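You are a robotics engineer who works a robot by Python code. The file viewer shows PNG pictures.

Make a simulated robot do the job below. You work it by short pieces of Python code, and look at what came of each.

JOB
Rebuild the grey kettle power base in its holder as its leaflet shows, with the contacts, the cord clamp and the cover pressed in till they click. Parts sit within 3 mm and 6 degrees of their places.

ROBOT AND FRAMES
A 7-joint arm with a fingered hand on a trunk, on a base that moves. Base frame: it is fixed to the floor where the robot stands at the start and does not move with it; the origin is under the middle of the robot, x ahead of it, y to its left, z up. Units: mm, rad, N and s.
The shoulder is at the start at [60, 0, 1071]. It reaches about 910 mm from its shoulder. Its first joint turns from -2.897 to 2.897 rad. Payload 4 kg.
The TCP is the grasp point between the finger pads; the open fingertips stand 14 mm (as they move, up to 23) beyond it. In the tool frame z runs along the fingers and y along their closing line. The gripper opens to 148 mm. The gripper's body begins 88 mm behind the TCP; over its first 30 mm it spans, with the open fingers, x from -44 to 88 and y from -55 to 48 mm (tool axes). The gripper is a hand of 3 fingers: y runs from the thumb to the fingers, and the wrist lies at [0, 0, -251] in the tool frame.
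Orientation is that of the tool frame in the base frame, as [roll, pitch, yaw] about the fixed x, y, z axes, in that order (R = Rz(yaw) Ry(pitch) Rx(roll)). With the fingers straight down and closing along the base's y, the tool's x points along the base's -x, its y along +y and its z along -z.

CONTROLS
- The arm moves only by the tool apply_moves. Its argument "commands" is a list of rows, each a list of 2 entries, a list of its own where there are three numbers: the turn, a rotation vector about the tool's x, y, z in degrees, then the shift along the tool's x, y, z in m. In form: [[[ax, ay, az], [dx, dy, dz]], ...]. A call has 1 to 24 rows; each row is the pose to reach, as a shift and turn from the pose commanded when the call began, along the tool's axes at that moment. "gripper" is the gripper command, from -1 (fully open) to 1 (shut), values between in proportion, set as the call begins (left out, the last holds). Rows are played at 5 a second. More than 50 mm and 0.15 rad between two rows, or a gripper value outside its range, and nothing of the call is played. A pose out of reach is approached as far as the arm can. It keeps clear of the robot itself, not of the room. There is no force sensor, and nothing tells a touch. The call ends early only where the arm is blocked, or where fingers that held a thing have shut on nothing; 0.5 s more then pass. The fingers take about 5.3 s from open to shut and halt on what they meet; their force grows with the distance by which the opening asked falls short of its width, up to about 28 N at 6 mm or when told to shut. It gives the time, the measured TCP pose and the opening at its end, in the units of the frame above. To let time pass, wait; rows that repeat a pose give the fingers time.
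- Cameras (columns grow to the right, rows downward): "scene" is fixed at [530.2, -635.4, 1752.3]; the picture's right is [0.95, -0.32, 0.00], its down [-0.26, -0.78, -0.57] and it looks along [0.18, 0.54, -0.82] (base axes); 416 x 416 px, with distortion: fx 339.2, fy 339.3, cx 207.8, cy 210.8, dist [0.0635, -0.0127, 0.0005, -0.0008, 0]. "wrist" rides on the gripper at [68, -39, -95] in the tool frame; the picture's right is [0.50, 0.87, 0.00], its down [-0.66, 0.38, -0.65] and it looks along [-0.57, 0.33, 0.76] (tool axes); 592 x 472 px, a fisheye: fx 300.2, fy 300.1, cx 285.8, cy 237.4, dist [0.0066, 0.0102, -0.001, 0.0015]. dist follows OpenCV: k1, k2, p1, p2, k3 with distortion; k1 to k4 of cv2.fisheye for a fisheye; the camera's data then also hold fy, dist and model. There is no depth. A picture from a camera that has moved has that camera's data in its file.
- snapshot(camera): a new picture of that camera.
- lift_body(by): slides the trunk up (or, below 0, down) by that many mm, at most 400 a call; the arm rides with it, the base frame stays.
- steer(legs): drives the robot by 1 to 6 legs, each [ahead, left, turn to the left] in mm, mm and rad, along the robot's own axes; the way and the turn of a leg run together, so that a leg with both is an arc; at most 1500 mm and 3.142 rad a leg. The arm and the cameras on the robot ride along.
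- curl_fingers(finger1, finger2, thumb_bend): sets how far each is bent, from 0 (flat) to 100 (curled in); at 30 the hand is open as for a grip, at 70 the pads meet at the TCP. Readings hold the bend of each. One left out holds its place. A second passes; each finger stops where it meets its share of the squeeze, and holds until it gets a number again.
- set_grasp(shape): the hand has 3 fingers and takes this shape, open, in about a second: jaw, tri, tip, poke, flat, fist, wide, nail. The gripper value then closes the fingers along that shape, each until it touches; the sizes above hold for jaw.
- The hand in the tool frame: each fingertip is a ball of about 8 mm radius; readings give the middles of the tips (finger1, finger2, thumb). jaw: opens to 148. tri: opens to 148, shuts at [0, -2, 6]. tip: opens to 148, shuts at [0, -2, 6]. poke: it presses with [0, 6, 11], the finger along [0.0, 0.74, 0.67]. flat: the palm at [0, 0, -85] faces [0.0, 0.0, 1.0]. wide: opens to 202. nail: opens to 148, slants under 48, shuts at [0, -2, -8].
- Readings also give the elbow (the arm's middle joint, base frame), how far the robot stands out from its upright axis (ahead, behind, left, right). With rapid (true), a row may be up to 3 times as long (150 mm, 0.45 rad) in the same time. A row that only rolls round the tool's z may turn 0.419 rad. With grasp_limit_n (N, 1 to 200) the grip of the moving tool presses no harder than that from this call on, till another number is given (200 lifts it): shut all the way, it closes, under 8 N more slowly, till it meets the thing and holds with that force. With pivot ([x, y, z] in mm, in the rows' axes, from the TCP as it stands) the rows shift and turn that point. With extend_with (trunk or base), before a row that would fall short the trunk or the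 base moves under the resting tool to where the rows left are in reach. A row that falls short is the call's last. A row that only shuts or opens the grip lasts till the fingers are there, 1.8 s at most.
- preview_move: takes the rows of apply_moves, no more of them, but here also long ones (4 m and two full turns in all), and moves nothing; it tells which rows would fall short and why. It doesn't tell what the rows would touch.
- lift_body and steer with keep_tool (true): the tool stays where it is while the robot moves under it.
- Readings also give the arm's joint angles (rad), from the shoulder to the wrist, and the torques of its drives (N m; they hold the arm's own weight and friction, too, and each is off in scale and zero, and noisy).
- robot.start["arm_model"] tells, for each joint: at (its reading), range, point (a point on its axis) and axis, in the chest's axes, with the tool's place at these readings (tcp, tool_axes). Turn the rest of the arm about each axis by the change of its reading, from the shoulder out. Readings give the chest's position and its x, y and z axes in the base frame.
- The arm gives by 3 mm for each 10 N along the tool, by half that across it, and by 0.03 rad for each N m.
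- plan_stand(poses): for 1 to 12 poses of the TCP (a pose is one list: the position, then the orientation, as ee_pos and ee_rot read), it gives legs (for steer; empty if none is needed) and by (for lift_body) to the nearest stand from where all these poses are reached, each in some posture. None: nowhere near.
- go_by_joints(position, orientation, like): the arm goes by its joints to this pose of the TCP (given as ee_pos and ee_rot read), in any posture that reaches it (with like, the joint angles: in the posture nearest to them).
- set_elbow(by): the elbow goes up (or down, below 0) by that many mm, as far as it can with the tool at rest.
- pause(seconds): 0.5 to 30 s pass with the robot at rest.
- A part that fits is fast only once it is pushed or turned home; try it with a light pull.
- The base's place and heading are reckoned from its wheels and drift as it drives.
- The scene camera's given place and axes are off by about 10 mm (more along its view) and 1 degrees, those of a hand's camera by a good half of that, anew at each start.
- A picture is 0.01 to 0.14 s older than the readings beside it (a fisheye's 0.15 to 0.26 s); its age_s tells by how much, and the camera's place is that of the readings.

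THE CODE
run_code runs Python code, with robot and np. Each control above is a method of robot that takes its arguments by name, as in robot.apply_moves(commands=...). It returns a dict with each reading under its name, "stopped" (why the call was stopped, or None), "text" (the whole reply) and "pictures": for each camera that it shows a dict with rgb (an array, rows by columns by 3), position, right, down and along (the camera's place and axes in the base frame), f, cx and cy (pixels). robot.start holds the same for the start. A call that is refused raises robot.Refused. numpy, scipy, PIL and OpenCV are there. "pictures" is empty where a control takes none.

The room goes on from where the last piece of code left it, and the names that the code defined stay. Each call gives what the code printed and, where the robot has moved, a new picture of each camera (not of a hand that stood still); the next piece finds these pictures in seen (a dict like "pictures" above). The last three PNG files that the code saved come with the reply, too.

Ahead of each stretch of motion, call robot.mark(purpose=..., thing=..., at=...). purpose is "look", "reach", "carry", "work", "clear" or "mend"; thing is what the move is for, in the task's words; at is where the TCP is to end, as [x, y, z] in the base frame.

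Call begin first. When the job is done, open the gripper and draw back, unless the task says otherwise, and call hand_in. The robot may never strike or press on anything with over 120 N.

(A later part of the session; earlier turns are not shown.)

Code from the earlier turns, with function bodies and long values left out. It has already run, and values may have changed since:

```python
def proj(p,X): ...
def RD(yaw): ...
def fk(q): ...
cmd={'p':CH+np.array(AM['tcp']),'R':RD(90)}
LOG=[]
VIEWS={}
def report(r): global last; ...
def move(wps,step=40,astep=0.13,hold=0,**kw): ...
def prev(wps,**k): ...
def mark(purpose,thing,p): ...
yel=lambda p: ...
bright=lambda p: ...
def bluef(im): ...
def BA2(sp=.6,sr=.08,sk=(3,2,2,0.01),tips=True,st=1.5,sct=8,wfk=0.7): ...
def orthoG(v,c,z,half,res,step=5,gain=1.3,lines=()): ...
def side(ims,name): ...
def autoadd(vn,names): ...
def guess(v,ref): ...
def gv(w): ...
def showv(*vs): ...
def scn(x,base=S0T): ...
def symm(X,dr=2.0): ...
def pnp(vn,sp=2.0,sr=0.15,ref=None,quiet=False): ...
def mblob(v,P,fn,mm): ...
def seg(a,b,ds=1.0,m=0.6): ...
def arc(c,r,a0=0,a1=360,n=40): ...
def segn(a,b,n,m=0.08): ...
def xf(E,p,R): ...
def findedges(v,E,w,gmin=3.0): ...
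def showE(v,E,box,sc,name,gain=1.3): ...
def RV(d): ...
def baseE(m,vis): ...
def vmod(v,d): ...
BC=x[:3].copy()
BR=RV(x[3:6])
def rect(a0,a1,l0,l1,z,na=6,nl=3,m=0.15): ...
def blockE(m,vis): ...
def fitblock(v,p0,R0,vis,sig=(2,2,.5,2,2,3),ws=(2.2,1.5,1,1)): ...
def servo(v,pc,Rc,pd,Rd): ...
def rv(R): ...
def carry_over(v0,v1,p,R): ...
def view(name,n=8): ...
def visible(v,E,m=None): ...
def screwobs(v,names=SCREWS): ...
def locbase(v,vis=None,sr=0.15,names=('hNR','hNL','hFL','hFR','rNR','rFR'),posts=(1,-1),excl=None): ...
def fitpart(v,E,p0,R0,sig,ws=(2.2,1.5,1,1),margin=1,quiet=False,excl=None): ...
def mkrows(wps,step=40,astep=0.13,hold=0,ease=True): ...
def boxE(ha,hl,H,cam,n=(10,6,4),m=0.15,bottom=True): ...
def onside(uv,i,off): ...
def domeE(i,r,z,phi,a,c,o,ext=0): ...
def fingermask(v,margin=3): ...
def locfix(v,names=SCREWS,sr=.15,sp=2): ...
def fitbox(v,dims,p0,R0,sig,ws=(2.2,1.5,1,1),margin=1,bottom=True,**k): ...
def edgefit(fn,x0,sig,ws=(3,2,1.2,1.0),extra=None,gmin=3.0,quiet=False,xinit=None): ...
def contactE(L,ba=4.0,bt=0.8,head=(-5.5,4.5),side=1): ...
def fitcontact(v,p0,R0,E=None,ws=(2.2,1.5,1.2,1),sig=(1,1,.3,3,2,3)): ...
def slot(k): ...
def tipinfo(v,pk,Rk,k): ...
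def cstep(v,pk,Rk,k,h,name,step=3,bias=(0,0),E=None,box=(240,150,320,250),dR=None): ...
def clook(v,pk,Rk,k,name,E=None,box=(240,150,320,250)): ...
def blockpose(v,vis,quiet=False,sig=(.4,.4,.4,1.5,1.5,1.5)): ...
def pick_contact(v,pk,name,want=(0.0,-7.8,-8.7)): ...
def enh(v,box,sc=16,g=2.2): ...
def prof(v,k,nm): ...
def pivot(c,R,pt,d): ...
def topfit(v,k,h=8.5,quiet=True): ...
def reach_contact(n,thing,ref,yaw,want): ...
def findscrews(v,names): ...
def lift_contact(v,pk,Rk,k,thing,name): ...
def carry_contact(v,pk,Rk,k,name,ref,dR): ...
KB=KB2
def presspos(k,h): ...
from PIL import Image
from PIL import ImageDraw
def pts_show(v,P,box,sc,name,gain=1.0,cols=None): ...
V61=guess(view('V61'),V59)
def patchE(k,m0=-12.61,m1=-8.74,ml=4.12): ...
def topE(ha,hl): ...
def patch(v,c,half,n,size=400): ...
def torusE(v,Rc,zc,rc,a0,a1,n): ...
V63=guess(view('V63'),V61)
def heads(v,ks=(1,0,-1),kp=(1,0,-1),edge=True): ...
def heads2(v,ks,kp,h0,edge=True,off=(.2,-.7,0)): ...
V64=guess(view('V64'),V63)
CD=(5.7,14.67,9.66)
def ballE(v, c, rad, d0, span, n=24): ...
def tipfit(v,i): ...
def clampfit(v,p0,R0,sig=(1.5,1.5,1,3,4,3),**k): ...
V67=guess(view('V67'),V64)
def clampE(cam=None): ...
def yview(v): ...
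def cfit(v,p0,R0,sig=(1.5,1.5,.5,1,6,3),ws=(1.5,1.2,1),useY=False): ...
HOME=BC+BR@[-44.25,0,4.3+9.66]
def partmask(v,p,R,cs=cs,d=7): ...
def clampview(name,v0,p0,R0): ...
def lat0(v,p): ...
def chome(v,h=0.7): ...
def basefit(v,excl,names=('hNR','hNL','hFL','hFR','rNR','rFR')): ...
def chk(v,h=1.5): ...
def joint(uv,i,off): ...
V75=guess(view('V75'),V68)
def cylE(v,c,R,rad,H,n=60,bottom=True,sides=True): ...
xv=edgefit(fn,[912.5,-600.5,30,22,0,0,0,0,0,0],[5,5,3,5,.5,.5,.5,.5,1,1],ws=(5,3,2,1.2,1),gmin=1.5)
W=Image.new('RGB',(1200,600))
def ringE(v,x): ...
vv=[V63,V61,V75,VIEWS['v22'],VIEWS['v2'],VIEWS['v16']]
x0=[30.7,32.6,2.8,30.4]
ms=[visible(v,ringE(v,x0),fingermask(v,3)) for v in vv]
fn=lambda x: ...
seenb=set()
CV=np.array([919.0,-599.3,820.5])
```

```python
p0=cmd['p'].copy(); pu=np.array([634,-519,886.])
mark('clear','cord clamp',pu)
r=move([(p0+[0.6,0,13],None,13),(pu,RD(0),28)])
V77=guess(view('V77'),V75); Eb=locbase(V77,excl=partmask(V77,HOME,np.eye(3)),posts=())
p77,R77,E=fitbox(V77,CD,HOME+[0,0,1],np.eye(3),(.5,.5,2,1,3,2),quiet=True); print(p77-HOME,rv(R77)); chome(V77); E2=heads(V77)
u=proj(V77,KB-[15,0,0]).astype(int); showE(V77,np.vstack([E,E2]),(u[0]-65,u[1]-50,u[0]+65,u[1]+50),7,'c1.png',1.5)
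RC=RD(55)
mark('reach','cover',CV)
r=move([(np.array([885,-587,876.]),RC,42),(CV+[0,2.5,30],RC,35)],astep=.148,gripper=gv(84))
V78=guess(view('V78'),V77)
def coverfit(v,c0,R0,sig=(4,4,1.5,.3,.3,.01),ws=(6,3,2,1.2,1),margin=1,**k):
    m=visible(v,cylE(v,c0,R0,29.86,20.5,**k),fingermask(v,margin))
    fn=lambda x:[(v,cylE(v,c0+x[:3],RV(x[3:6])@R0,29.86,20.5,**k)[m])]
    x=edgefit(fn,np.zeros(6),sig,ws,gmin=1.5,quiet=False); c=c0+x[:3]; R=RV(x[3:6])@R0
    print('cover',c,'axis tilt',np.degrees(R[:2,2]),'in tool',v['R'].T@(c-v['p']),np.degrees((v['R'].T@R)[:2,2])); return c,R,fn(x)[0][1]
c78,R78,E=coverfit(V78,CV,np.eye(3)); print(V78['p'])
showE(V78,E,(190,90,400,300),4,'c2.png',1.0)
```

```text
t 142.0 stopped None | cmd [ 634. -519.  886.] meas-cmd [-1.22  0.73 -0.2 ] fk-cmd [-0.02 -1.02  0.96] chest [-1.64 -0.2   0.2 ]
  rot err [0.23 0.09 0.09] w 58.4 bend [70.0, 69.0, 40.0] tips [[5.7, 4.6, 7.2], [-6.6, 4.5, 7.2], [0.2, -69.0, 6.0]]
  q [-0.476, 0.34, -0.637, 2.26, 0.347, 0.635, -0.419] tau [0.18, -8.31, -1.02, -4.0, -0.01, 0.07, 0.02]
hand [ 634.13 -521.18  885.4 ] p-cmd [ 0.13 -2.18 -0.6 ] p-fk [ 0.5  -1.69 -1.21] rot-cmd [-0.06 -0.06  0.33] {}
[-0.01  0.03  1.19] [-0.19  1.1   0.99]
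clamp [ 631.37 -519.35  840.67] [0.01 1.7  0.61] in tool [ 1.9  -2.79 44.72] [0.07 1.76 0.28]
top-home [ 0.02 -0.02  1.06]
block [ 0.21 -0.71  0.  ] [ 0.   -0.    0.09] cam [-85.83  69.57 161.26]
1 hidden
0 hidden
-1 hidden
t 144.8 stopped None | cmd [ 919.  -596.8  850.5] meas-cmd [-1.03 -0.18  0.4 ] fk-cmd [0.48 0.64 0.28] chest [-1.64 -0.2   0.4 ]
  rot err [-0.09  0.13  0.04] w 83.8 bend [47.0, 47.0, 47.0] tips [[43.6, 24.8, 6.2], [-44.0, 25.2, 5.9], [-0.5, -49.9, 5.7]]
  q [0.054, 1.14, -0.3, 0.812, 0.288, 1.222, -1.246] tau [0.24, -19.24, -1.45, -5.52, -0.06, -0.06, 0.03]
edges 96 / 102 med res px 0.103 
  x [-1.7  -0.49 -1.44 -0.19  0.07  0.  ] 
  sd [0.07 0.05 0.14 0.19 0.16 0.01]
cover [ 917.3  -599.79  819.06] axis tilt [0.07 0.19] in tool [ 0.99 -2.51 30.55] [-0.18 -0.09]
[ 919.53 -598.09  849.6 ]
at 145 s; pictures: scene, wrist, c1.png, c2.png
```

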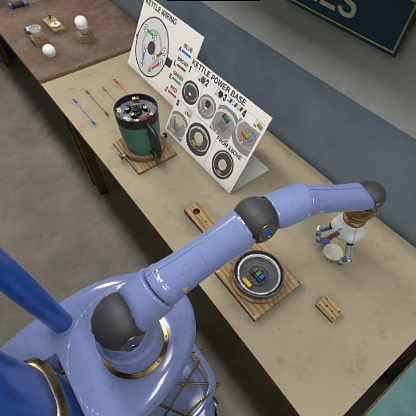

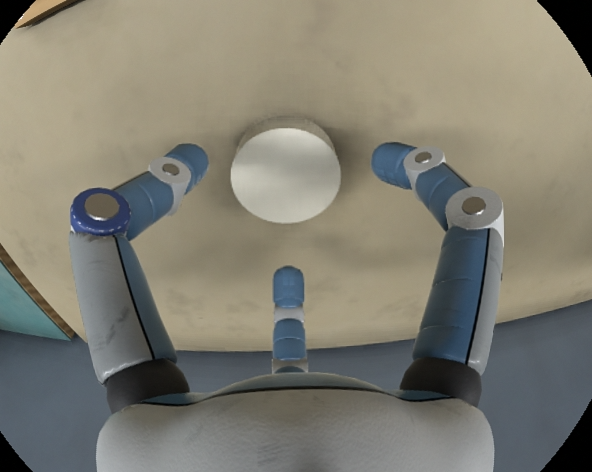

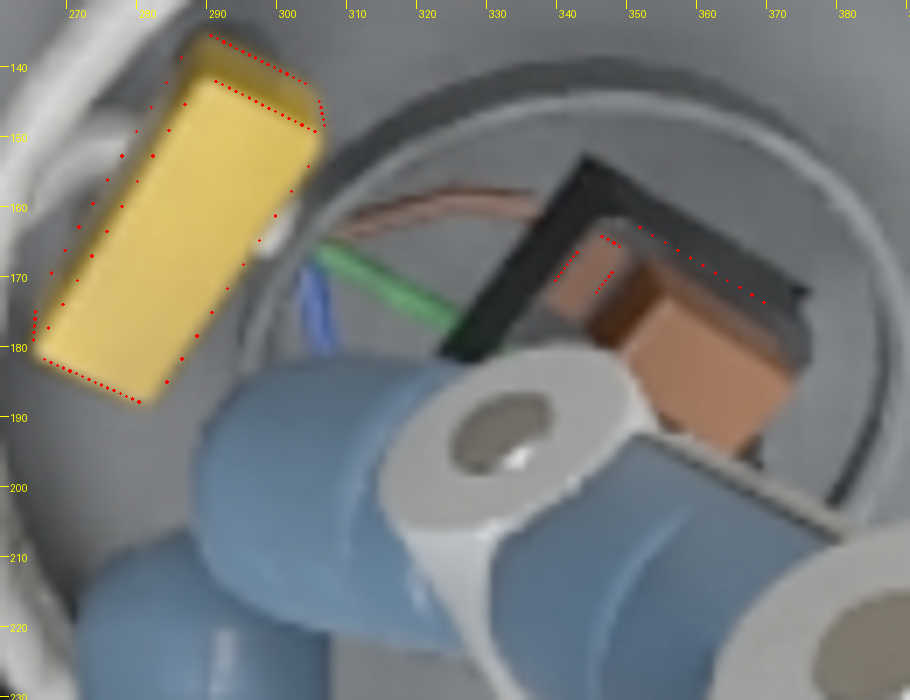

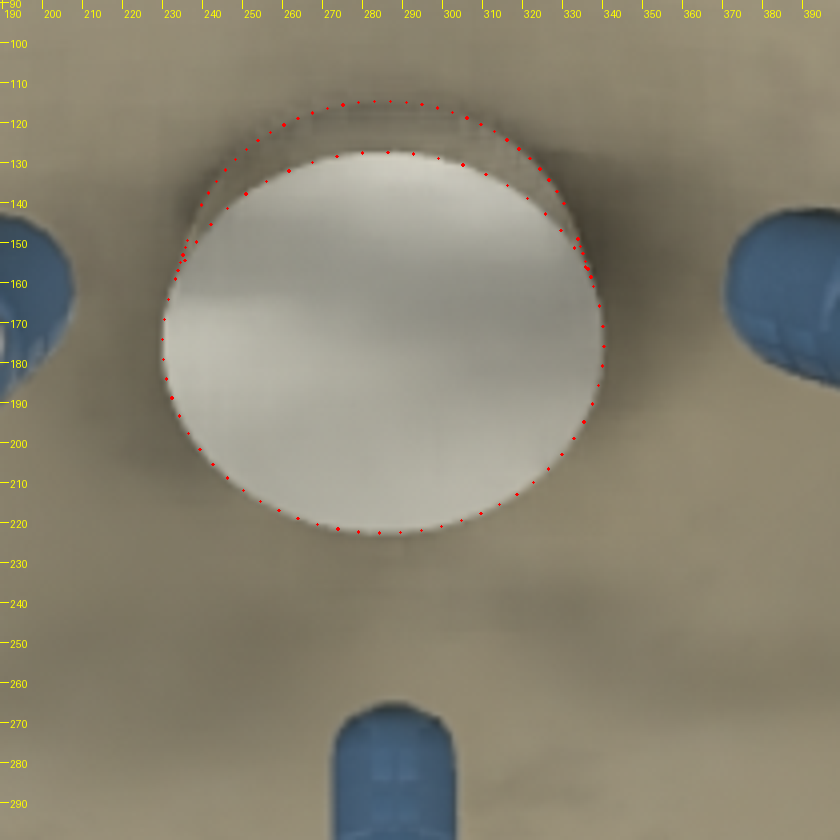

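```python
pc=cmd['p']+[-2.6,-1.6,-30.0]
mark('reach','cover',pc)
r=move([(pc,None,15)],grasp_limit_n=26)
V79=guess(view('V79'),V77)
c79,R79,E=coverfit(V79,c78,np.eye(3)); print(V79['p'])
showE(V79,E,(180,100,400,310),4,'c2.png',1.0)
```

```text
t 146.1 stopped None | cmd [ 916.4 -598.4  820.5] meas-cmd [-0.39 -0.36  0.8 ] fk-cmd [ 0.78 -0.25 -0.25] chest [-1.67 -0.29  0.4 ]
  rot err [-0.09  0.13  0.04] w 83.8 bend [47.0, 47.0, 47.0] tips [[43.6, 24.8, 6.2], [-44.0, 25.2, 5.9], [-0.5, -49.9, 5.7]]
  q [0.059, 1.175, -0.29, 0.838, 0.29, 1.161, -1.253] tau [0.08, -19.22, -1.07, -5.25, -0.05, 0.02, -0.02]
edges 92 / 102 med res px 0.098 
  x [-0.53 -0.91 -0.1  -0.13  0.03 -0.  ] 
  sd [0.06 0.04 0.11 0.16 0.13 0.01]
cover [ 916.77 -600.7   818.96] axis tilt [0.03 0.13] in tool [ 0.28 -0.59  0.39] [-0.18 -0.16]
[ 917.33 -600.37  819.35]
at 146 s; pictures: scene, wrist, c2.png
```

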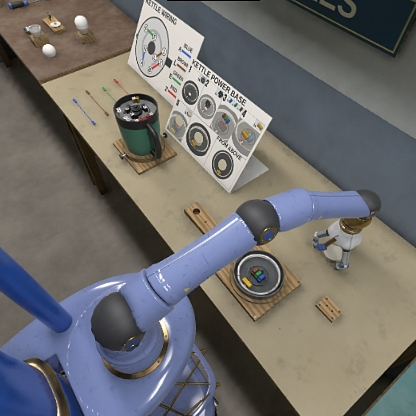

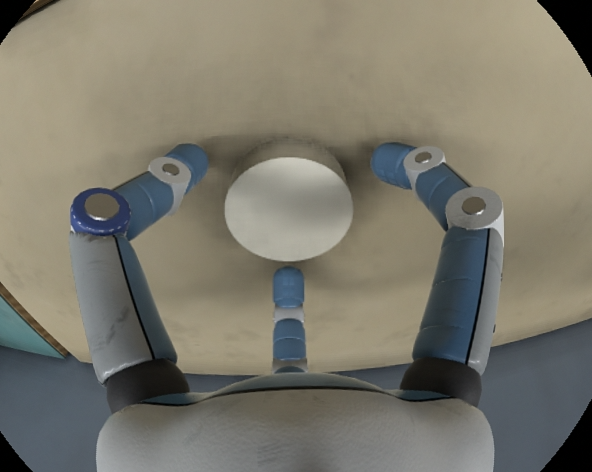

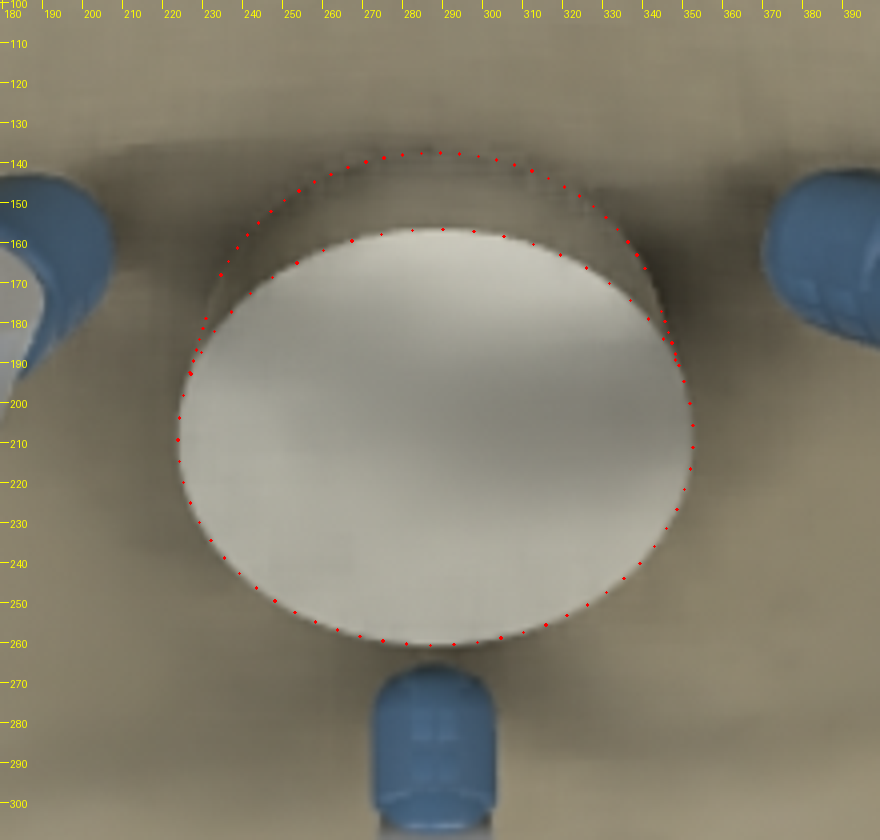

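```python
r=robot.curl_fingers(finger1=57,finger2=57,thumb_bend=57); report(r)
V80=guess(view('V80'),V77)
c80,R80,E=coverfit(V80,c79,np.eye(3),sig=(3,3,2,3,3,.01),ws=(4,2,1.2,1)); print(V80['p'])
showE(V80,E,(180,100,400,310),4,'c2.png',1.0)
```

```text
t 147.5 stopped None | cmd [ 916.4 -598.4  820.5] meas-cmd [-0.48 -0.33  1.  ] fk-cmd [ 0.35 -1.09 -0.18] chest [-1.67 -0.29  0.4 ]
  rot err [-0.09  0.13  0.04] w 44.5 bend [55.0, 55.0, 56.0] tips [[28.9, 17.0, 5.8], [-30.3, 17.7, 5.7], [-0.1, -34.8, 5.2]]
  q [0.059, 1.175, -0.291, 0.838, 0.288, 1.162, -1.253] tau [0.06, -18.96, -0.98, -5.23, -0.01, -0.05, 0.0]
edges 71 / 76 med res px 0.118 
  x [-0.18 -0.31  1.23  0.99 -0.88 -0.  ] 
  sd [0.07 0.05 0.12 0.22 0.16 0.01]
cover [ 916.59 -601.01  820.18] axis tilt [-0.88 -0.99] in tool [ 0.31 -0.29 -0.73] [-0.07 -1.67]
[ 917.01 -600.95  819.46]
at 148 s; pictures: scene, wrist, c2.png
```

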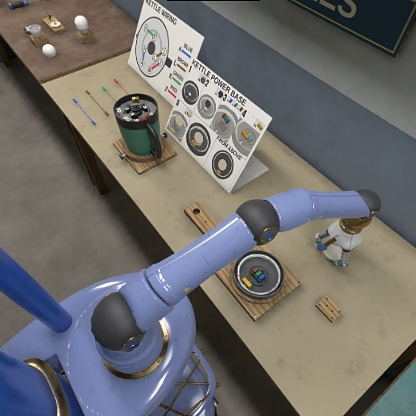

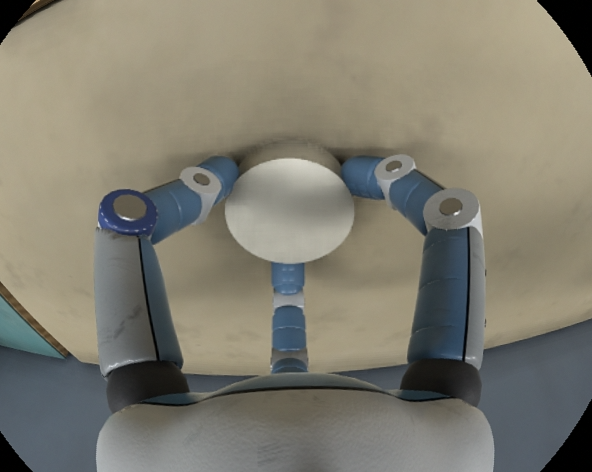

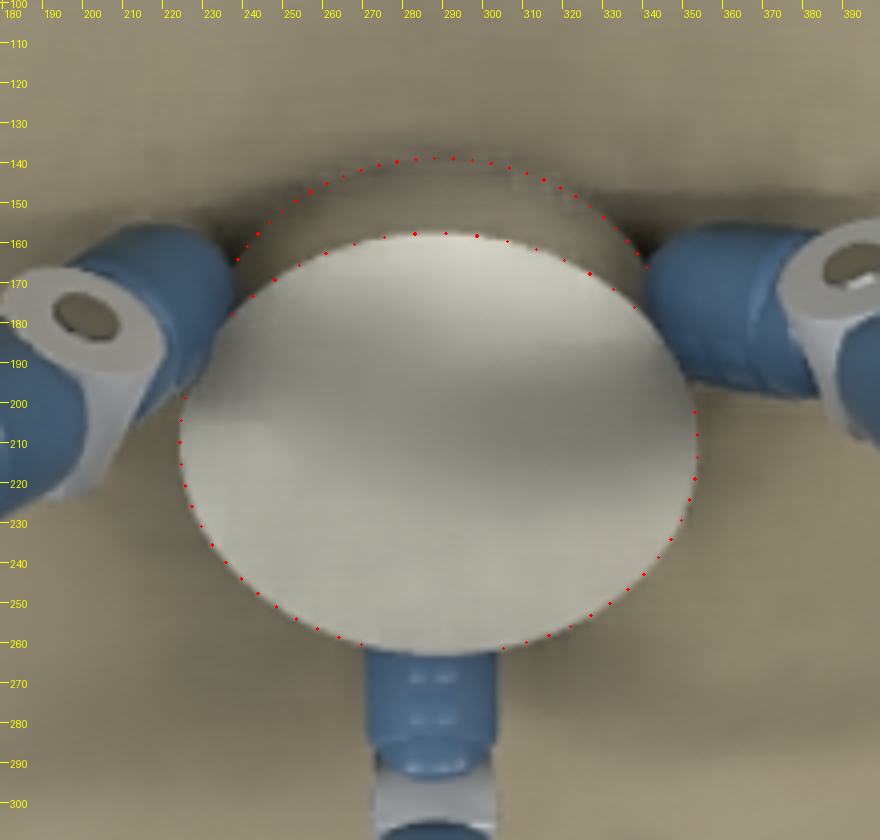

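```python
CH_=BC+BR@[0,0,20.5]
ct=V80['R'].T@(c80-V80['p']); Rc=R80.T@RC
pc=CH_+[0,0,10]-Rc@ct-[0.2,-2.1,-0.5]
mark('carry','cover',pc-[0,0,8])
p0=cmd['p'].copy()
wps=[(p0+[-3,1,18],None,18),(np.array([870,-583,870.]),None,38),(np.array([800,-559,884.]),None,40),(pc+[14,-5,28],Rc,42),(pc+[0,0,16],Rc,22),(pc,Rc,16)]
prev(wps)
r=move(wps)
tcs=np.array([[29.86*np.cos(t),29.86*np.sin(t),z] for t in np.linspace(0,6.28,30) for z in (0,-20.5)])
def coverview(name,ref,v0,c0,R0):
    v=guess(view(name),ref); cg,Rg=carry_over(v0,v,c0,R0); Eb=locbase(v,excl=partmask(v,cg,Rg,tcs),posts=(),sr=.25)
    cg,Rg=carry_over(v0,v,c0,R0); c,R,E=coverfit(v,cg,Rg,sig=(2,2,2,2,2,.01),ws=(3,2,1.2,1)); print('top-home',c-CH_,'bottom-home',c+R@[0,0,-20.5]-BC)
    Er=xf(np.vstack([arc([0,0,3.04],30.56,n=60),arc([0,0,3.04],32.17,n=60)]),BC,BR)
    im=showE(v,np.vstack([E,Eb]),(205,105,375,275),6,'c1.png',1.5); d=ImageDraw.Draw(im)
    for q in (proj(v,Er[:,:3])-[205,105]+.5)*6: d.ellipse([q[0]-1,q[1]-1,q[0]+1,q[1]+1],fill=(0,255,0))
    im.save('c1.png'); return v,c,R
V81,c81,R81=coverview('V81',V77,V80,c80,R80)
```

```text
14 every row is in reach
fingertips at the last pose, as now bent (base frame): [[779.0, -255.0, 850.0], [837.0, -272.0, 850.0], [793.0, -313.0, 851.0]]
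t 150.7 stopped None | cmd [ 675.81 -517.27  855.96] meas-cmd [-1.5  -1.18  0.54] fk-cmd [ 0.01 -1.17  0.64] chest [-1.74 -0.17 -0.1 ]
  rot err [-0.07 -0.14  0.04] w 44.5 bend [55.0, 55.0, 56.0] tips [[28.9, 17.0, 5.8], [-30.3, 17.7, 5.7], [-0.1, -34.8, 5.2]]
  q [-0.248, 0.473, -0.365, 2.117, 0.255, 0.606, -1.253] tau [-0.24, -10.78, -0.77, -3.86, -0.07, -0.02, 0.02]
hand [ 676.89 -519.03  855.57] p-cmd [ 1.09 -1.77 -0.39] p-fk [ 1.53 -0.6  -1.  ] rot-cmd [-0.03 -0.35  0.26] {}
edges 76 / 76 med res px 0.1 
  x [ 0.09  0.5   0.15 -0.15  0.83  0.  ] 
  sd [0.06 0.05 0.12 0.21 0.14 0.01]
cover [ 676.57 -518.58  856.45] axis tilt [ 0.46 -0.24] in tool [ 0.52  0.17 -0.89] [-0.67 -1.08]
top-home [ 0.97  0.83 10.26] bottom-home [ 0.79  0.92 10.26]
at 151 s; pictures: scene, wrist, c1.png
```

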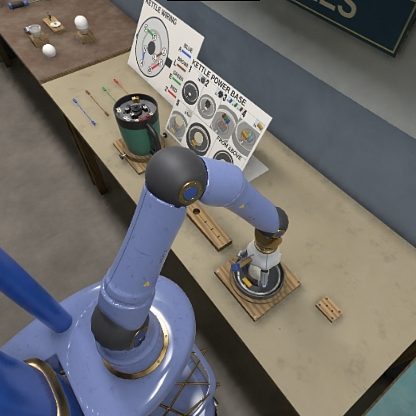

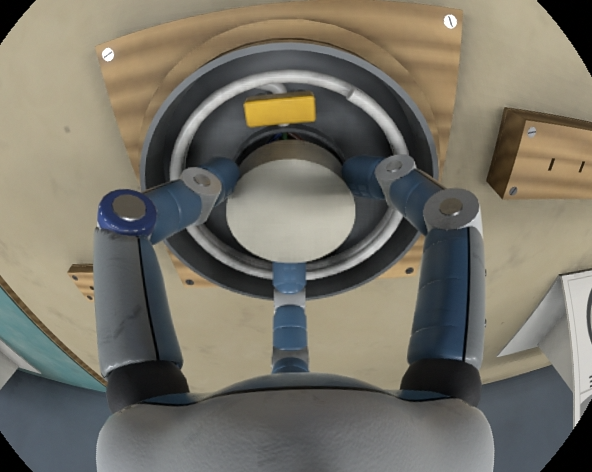

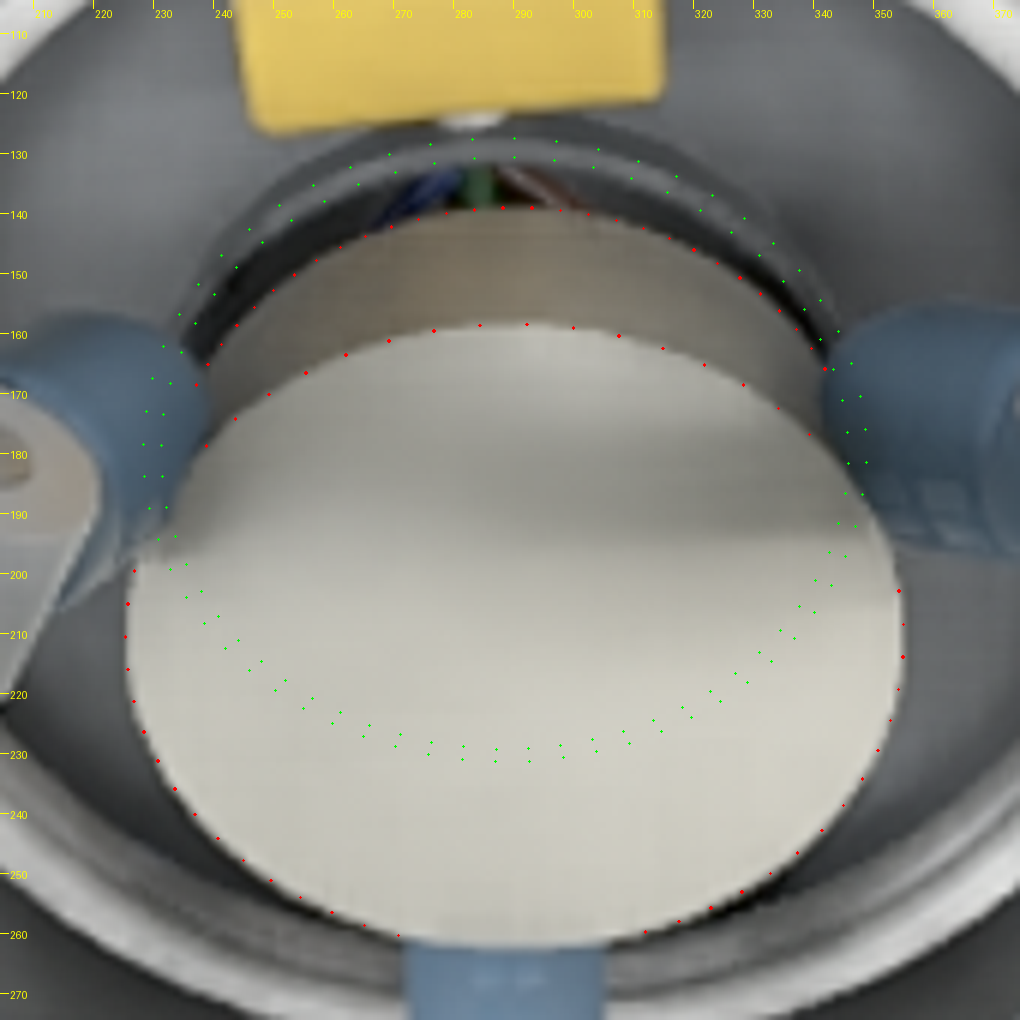

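```python
p,R,E=fitpart(V81,topE(5.7,14.67),HOME+[0,0,1],np.eye(3),(.7,.7,2,1,1,2),quiet=True); print('clamp',p-HOME,rv(R))
def fn(x):
    R=RV(x[3:6]); return [(v,xf(topE(x[6],x[7]),HOME+x[:3],R)) for v in (V75,V77,V81)]
edgefit(fn,[0,0,1,0,0,0,5.7,14.67],[1,1,2,2,2,2,.3,.3],ws=(2,1.2,1))
Rn=RV([-0.24,-0.46,0])@cmd['R']
r=move([(cmd['p']+[-0.97,-0.83,-6.2],Rn,5)])
V82,c82,R82=coverview('V82',V81,V81,c81,R81)
```

```text
clamp [-0.48 -0.18  2.74] [-0.08  0.31  0.35]
edges 153 / 156 med res px 0.109 
  x [ 0.15 -0.34  0.61  1.18  0.93  0.79  5.73 14.94] 
  sd [0.04 0.04 0.1  0.37 1.11 0.25 0.05 0.04]
t 151.6 stopped None | cmd [ 674.84 -518.1   849.76] meas-cmd [0.35 0.1  1.14] fk-cmd [ 0.12 -0.89  1.07] chest [-1.74 -0.17 -0.1 ]
  rot err [-0.16 -0.15  0.04] w 44.5 bend [55.0, 55.0, 56.0] tips [[28.9, 17.0, 5.8], [-30.3, 17.7, 5.7], [-0.1, -34.8, 5.2]]
  q [-0.246, 0.482, -0.36, 2.128, 0.258, 0.579, -1.255] tau [-0.22, -11.05, -1.18, -3.98, -0.08, 0.05, 0.01]
hand [ 676.46 -519.11  849.62] p-cmd [ 1.63 -1.01 -0.14] p-fk [ 1.44 -0.42 -1.23] rot-cmd [-0.1  -0.33  0.27] {}
edges 75 / 75 med res px 0.101 
  x [ 0.12 -0.03 -0.18  0.01 -0.09 -0.  ] 
  sd [0.07 0.05 0.12 0.22 0.15 0.01]
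cover [ 676.25 -518.68  850.32] axis tilt [-0.07  0.05] in tool [ 0.41  0.22 -0.71] [-0.6  -1.14]
top-home [0.65 0.74 4.13] bottom-home [0.66 0.72 4.13]
at 152 s; pictures: scene, wrist, c1.png
```

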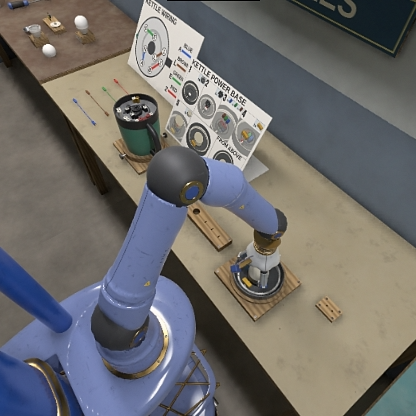

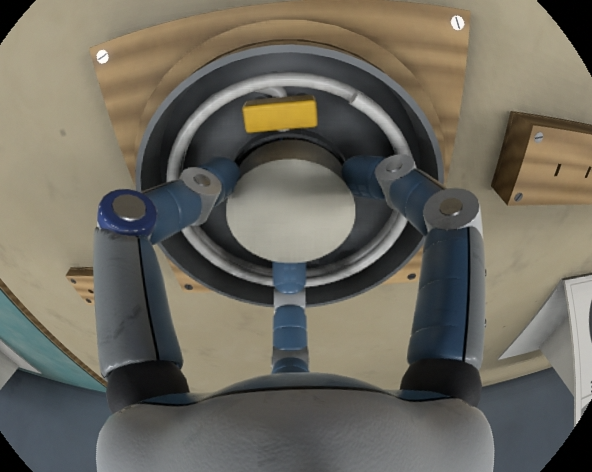

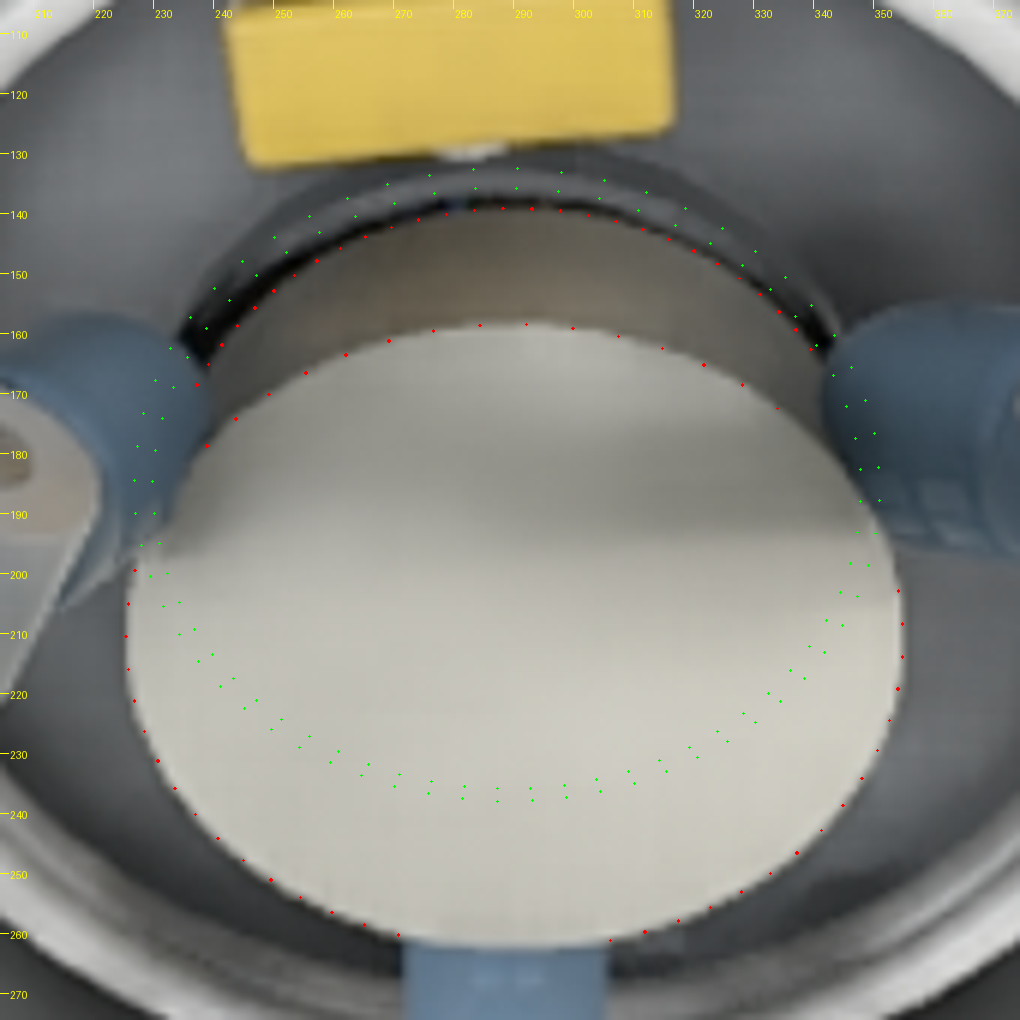

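```python
p0=cmd['p'].copy()
r=move([(p0+[-0.7,-0.8,-0.3],None,1.2),(p0+[-0.7,-0.8,-2.7],None,1.3)])
V83,c83,R83=coverview('V83',V82,V82,c82,R82)
```

```text
t 152.7 stopped None | cmd [ 674.14 -518.9   847.06] meas-cmd [ 0.24 -0.62  2.34] fk-cmd [ 1.17 -0.57  1.52] chest [-1.74 -0.17 -0.1 ]
  rot err [-0.16 -0.15  0.04] w 44.5 bend [55.0, 55.0, 56.0] tips [[28.9, 17.0, 5.8], [-30.3, 17.7, 5.7], [-0.1, -34.8, 5.2]]
  q [-0.241, 0.487, -0.356, 2.129, 0.262, 0.571, -1.26] tau [0.23, -11.52, -0.75, -3.88, -0.08, 0.02, 0.01]
hand [ 676.3  -519.67  846.88] p-cmd [ 2.16 -0.77 -0.18] p-fk [ 1.27 -0.18 -1.95] rot-cmd [-0.11 -0.33  0.28] {}
edges 70 / 75 med res px 0.149 
  x [-0.12  0.02  0.1  -0.06  0.13 -0.  ] 
  sd [0.08 0.06 0.13 0.23 0.16 0.01]
cover [ 675.97 -519.22  847.68] axis tilt [0.06 0.12] in tool [ 0.52  0.17 -0.81] [-0.67 -1.01]
top-home [0.37 0.2  1.49] bottom-home [0.33 0.16 1.49]
at 153 s; pictures: scene, wrist, c1.png
```

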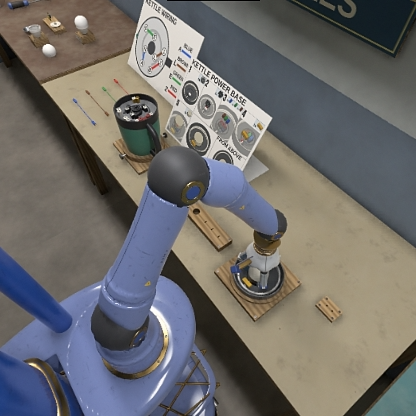

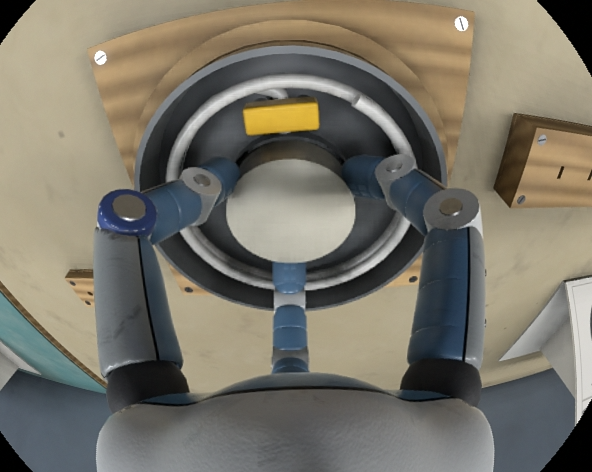

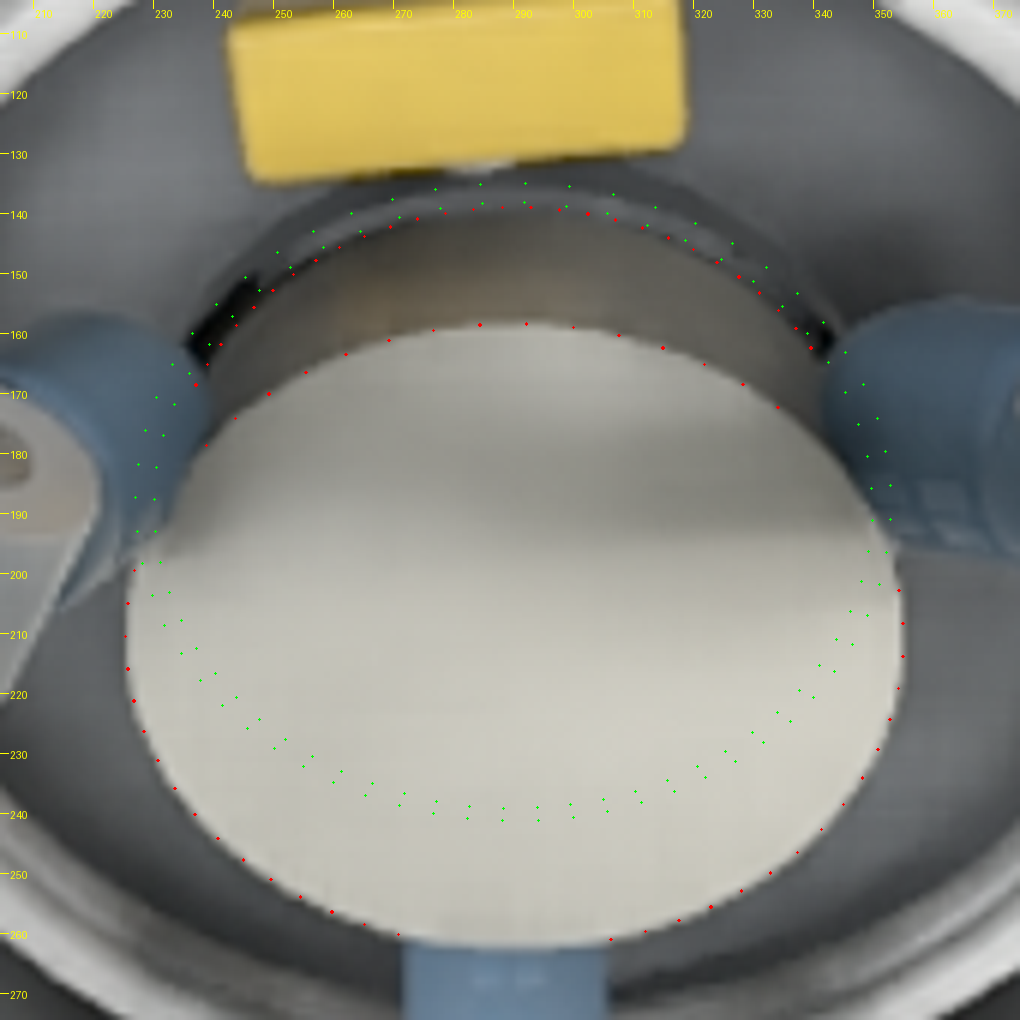

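```python
p0=cmd['p'].copy(); pcov=p0.copy()
mark('work','cover',p0+[-0.9,0,-8.5])
r=move([(p0+[-0.9,0,-8.5],None,2.2)],hold=1)
def covertop(name,ref,h=0.5):
    v=guess(view(name),ref); Eb=locbase(v,excl=partmask(v,CH_,np.eye(3),tcs),posts=(),sr=.3)
    c,R,E=coverfit(v,CH_+[0,0,h],np.eye(3),sig=(1,1,2,2,2,.01),ws=(3,2,1.2,1),bottom=False,sides=False); print('top-home',c-CH_)
    showE(v,np.vstack([E,Eb]),(205,105,375,275),6,'c1.png',1.5); return v,c,R
V84,c84,R84=covertop('V84',V83)
coverfit(V83,c83,R83,sig=(1,1,2,2,2,.01),ws=(3,2,1.2,1),bottom=False,sides=False);
```

```text
t 154.2 stopped None | cmd [ 673.24 -518.9   838.56] meas-cmd [ 0.82 -1.26  3.14] fk-cmd [ 1.52 -1.49  3.47] chest [-2.02 -0.07 -0.1 ]
  rot err [ 0.02 -0.2   0.1 ] w 45.3 bend [55.0, 55.0, 56.0] tips [[31.1, 18.1, 5.9], [-30.3, 17.7, 6.4], [-0.1, -34.8, 5.2]]
  q [-0.227, 0.501, -0.344, 2.133, 0.272, 0.552, -1.272] tau [0.05, -8.07, -0.87, -1.91, -0.27, 0.24, 0.06]
hand [ 675.95 -519.91  840.87] p-cmd [ 2.72 -1.02  2.3 ] p-fk [ 1.41  0.41 -1.06] rot-cmd [ 0.01 -0.51  0.31] {}
edges 54 / 54 med res px 0.1 
  x [ 0.56 -0.1  -0.72 -0.07 -0.19  0.  ] 
  sd [0.12 0.04 0.16 0.19 0.21 0.01]
cover [ 676.16 -519.51  845.98] axis tilt [-0.19  0.07] in tool [-0.01  0.36 -5.12] [-0.57 -1.  ]
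top-home [ 0.56 -0.1  -0.22]
edges 47 / 47 med res px 0.099 
  x [ 0.05 -0.   -0.03 -0.02 -0.02 -0.  ] 
  sd [0.14 0.06 0.19 0.23 0.24 0.01]
cover [ 676.02 -519.22  847.65] axis tilt [0.04 0.15] in tool [ 0.48  0.19 -0.78] [-0.65 -1.  ]
at 154 s; pictures: scene, wrist, c1.png
```

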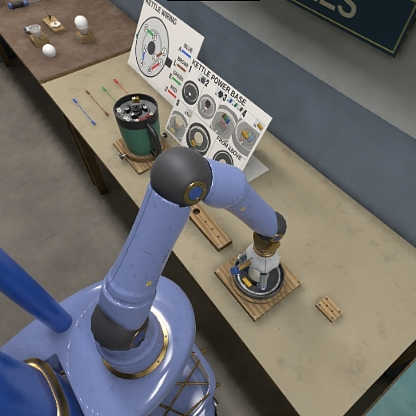

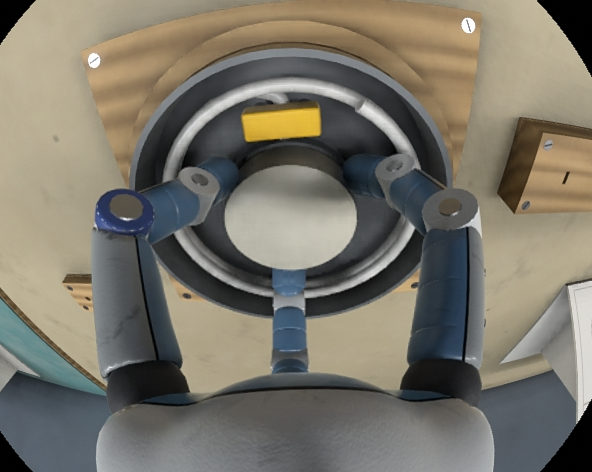

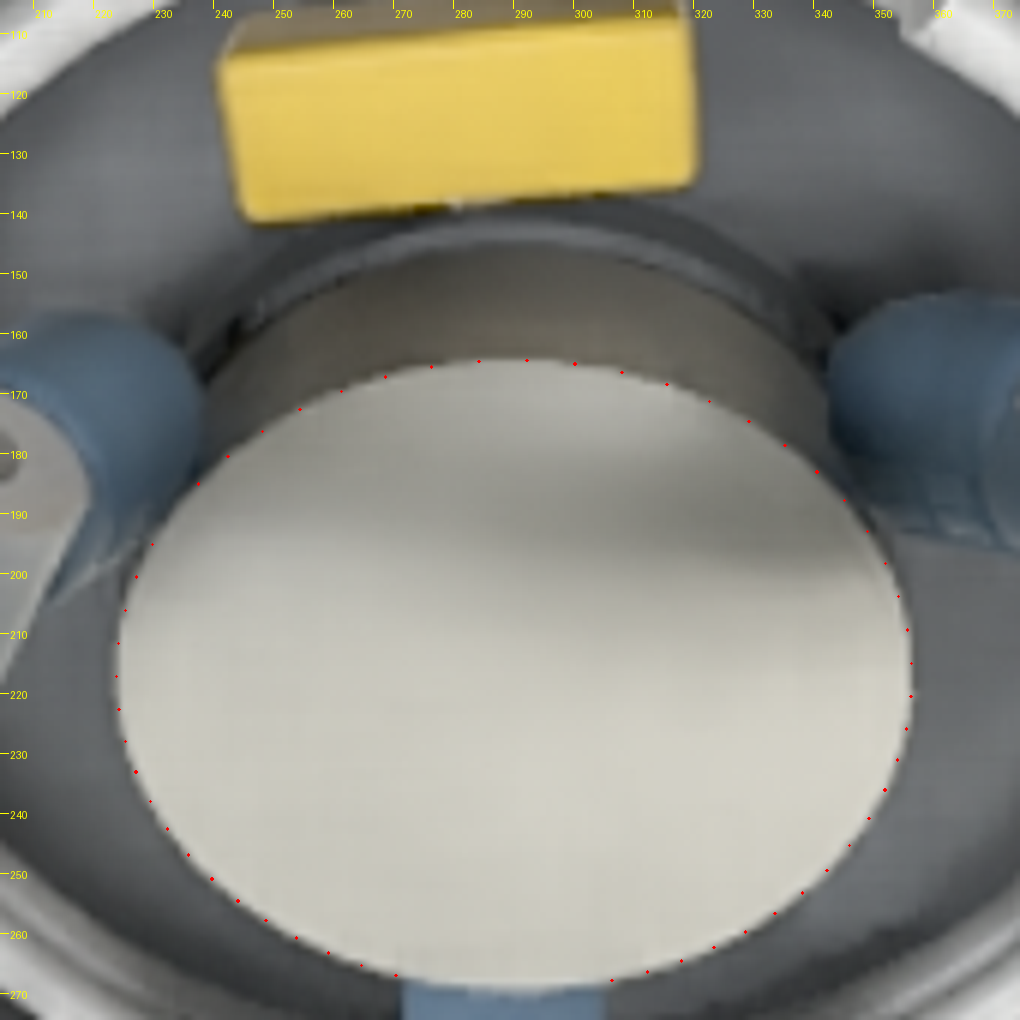

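```python
p0=cmd['p'].copy()
mark('work','cover',p0+[0.7,0,6.2])
r=move([(p0+[0.7,0,6.2],None,2.2)],hold=1)
V85,c85,R85=covertop('V85',V83)
for v in (V82,V84,V85): basefit(v,partmask(v,CH_,np.eye(3),tcs))
```

```text
t 155.5 stopped None | cmd [ 673.94 -518.9   844.76] meas-cmd [ 0.56 -0.24  1.54] fk-cmd [ 0.52 -1.05  0.44] chest [-1.45 -0.26 -0.2 ]
  rot err [-0.18 -0.28  0.15] w 45.4 bend [55.0, 55.0, 55.0] tips [[29.6, 17.7, 6.8], [-31.4, 16.6, 6.8], [-0.1, -35.5, 6.0]]
  q [-0.234, 0.492, -0.349, 2.135, 0.265, 0.557, -1.264] tau [-0.14, -11.29, -1.07, -3.24, -0.13, 0.87, 0.03]
hand [ 676.33 -519.59  842.76] p-cmd [ 2.39 -0.7  -2.  ] p-fk [ 1.86  0.11 -2.77] rot-cmd [-0.52 -0.36  0.35] {}
edges 50 / 50 med res px 0.087 
  x [ 0.59 -0.12 -0.72 -0.   -0.06  0.  ] 
  sd [0.12 0.05 0.17 0.21 0.23 0.01]
cover [ 676.19 -519.53  845.98] axis tilt [-0.06  0.  ] in tool [ 0.09 -0.11 -3.22] [-0.9  -1.51]
top-home [ 0.59 -0.12 -0.22]
hand [ 675.59 -518.49  849.95] p-cmd [ 0.76 -0.39  0.19] | base [-0.95  0.57  0.3 ] [-0.13  0.17  0.  ] ['hNR', 'hNL', 'hFR', 'rNR', 'rFR']
hand [ 674.98 -519.42  841.12] p-cmd [ 1.74 -0.53  2.55] | base [-1.01  0.47  0.23] [-0.08  0.17  0.  ] ['hNR', 'hNL', 'rNR', 'rFR']
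hand [ 675.23 -519.4   844.  ] p-cmd [ 1.29 -0.5  -0.76] | base [-1.1   0.27  1.26] [0.27 0.01 0.  ] ['hNR', 'hNL', 'rNR', 'rFR']
at 156 s; pictures: scene, wrist, c1.png
```

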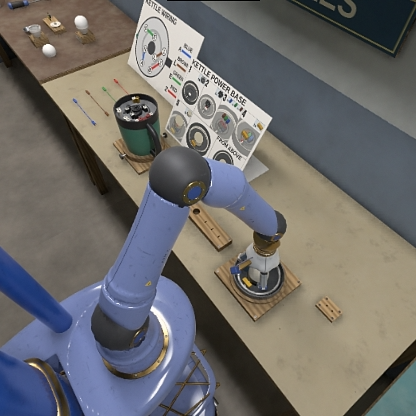

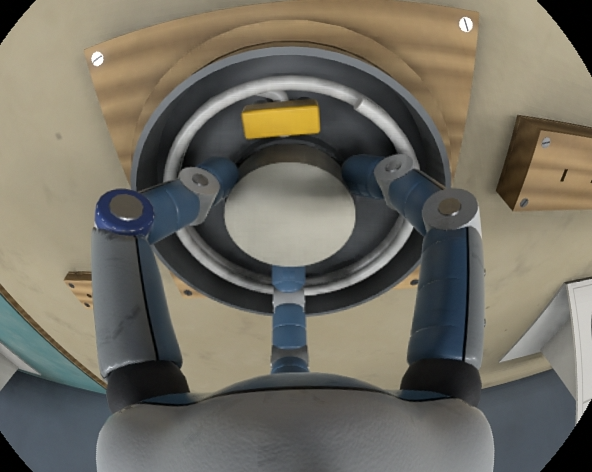

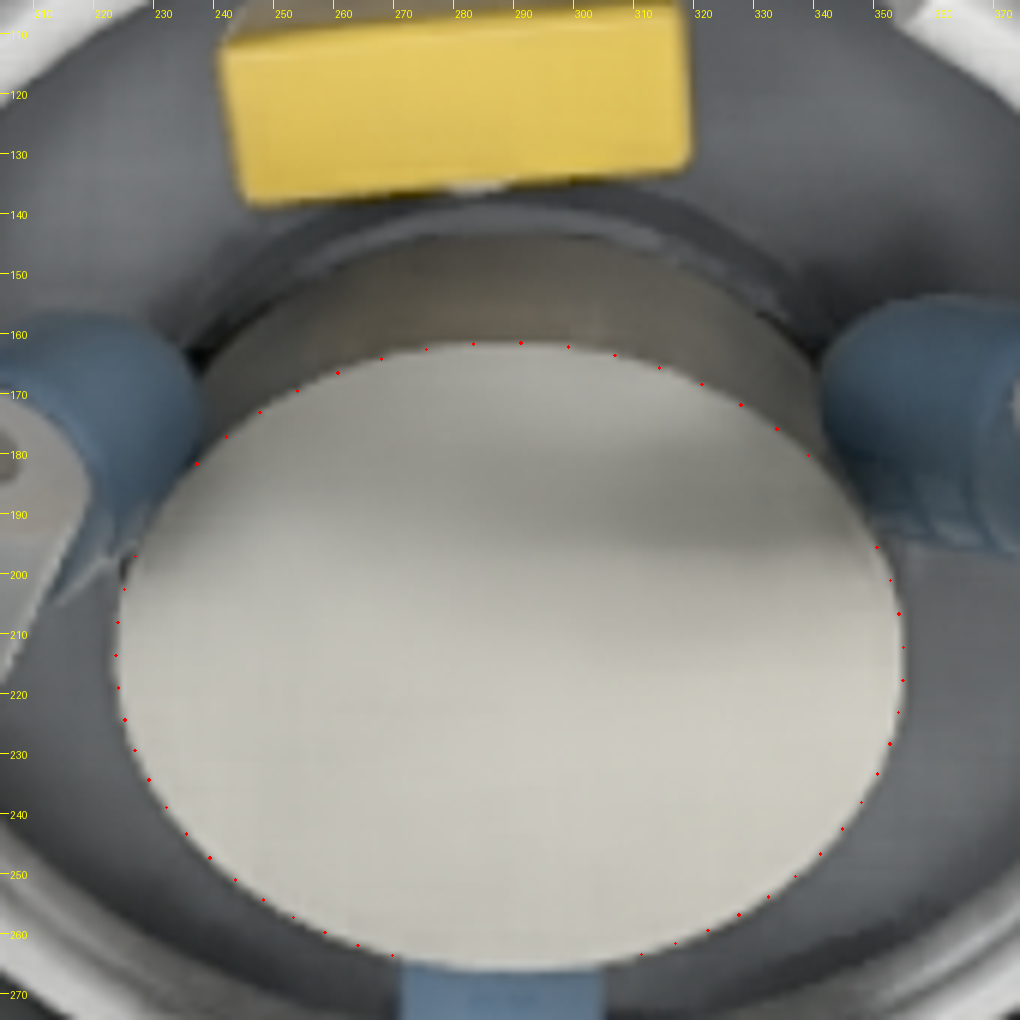

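```python
p0=cmd['p'].copy(); pend=np.array([655,-535,965.])
mark('clear','cover',pend)
r=move([(p0+[0.9,0,-1.6],None,2)])
r=robot.curl_fingers(finger1=50,finger2=50,thumb_bend=50); report(r)
t=np.array(r['fingertips']); rr=np.hypot(t[:,0],t[:,1]); print(rr)
if rr.min()>39.5:
    r=move([(cmd['p']+[0,0,14],None,14),(cmd['p']+[-1,-1,45],None,31)])
    V86,c86,R86=covertop('V86',V81)
    basefit(V86,partmask(V86,CH_,np.eye(3),tcs))
```

```text
t 156.6 stopped None | cmd [ 674.84 -518.9   843.16] meas-cmd [-0.62  0.17  0.34] fk-cmd [ 0.46 -0.46  0.86] chest [-1.67 -0.29 -0.1 ]
  rot err [-0.21  0.17 -0.08] w 45.4 bend [55.0, 55.0, 56.0] tips [[31.1, 17.3, 5.9], [-31.9, 18.0, 5.6], [0.4, -34.4, 6.2]]
  q [-0.236, 0.499, -0.349, 2.128, 0.264, 0.562, -1.26] tau [-0.62, -12.36, -0.45, -4.27, 0.1, 0.15, 0.02]
t 157.9 stopped None | cmd [ 674.84 -518.9   843.16] meas-cmd [-0.4   0.51  0.84] fk-cmd [0.91 0.52 1.28] chest [-1.74 -0.17 -0.1 ]
  rot err [-0.19  0.01 -0.08] w 61.4 bend [51.0, 50.0, 50.0] tips [[38.5, 21.6, 5.3], [-40.0, 22.9, 6.0], [0.1, -45.6, 6.2]]
  q [-0.236, 0.497, -0.347, 2.129, 0.265, 0.56, -1.262] tau [0.14, -11.2, -0.99, -3.62, -0.08, -0.02, 0.01]
[44.15 46.09 45.6 ]
t 159.4 stopped None | cmd [ 673.84 -519.9   888.16] meas-cmd [-0.38  0.47  0.84] fk-cmd [-0.02 -1.15  0.87] chest [-1.74 -0.17 -0.1 ]
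  rot err [-0.19  0.01 -0.08] w 62.2 bend [50.0, 50.0, 50.0] tips [[38.5, 21.6, 5.3], [-40.0, 22.9, 6.0], [0.1, -45.6, 6.2]]
  q [-0.272, 0.389, -0.393, 2.115, 0.194, 0.677, -1.208] tau [0.21, -9.74, -0.52, -4.35, 0.0, 0.04, 0.05]
hand [ 675.09 -520.51  887.77] p-cmd [ 1.25 -0.61 -0.39] p-fk [ 1.38  0.05 -1.25] rot-cmd [-0.09 -0.41  0.21] {}
edges 60 / 60 med res px 0.099 
  x [ 0.51 -0.13 -0.93  0.1  -0.13  0.  ] 
  sd [0.14 0.06 0.28 0.33 0.33 0.01]
cover [ 676.12 -519.54  845.76] axis tilt [-0.13 -0.1 ] in tool [ 0.26  2.18 41.97] [-0.7  -1.25]
top-home [ 0.51 -0.13 -0.43]
hand [ 674.19 -520.15  888.08] p-cmd [ 0.35 -0.25 -0.08] | base [-1.06  0.23  0.3 ] [-0.13  0.14  0.  ] ['hNR', 'hNL', 'hFL', 'hFR', 'rNR', 'rFR']
at 159 s; pictures: scene, wrist, c1.png
```

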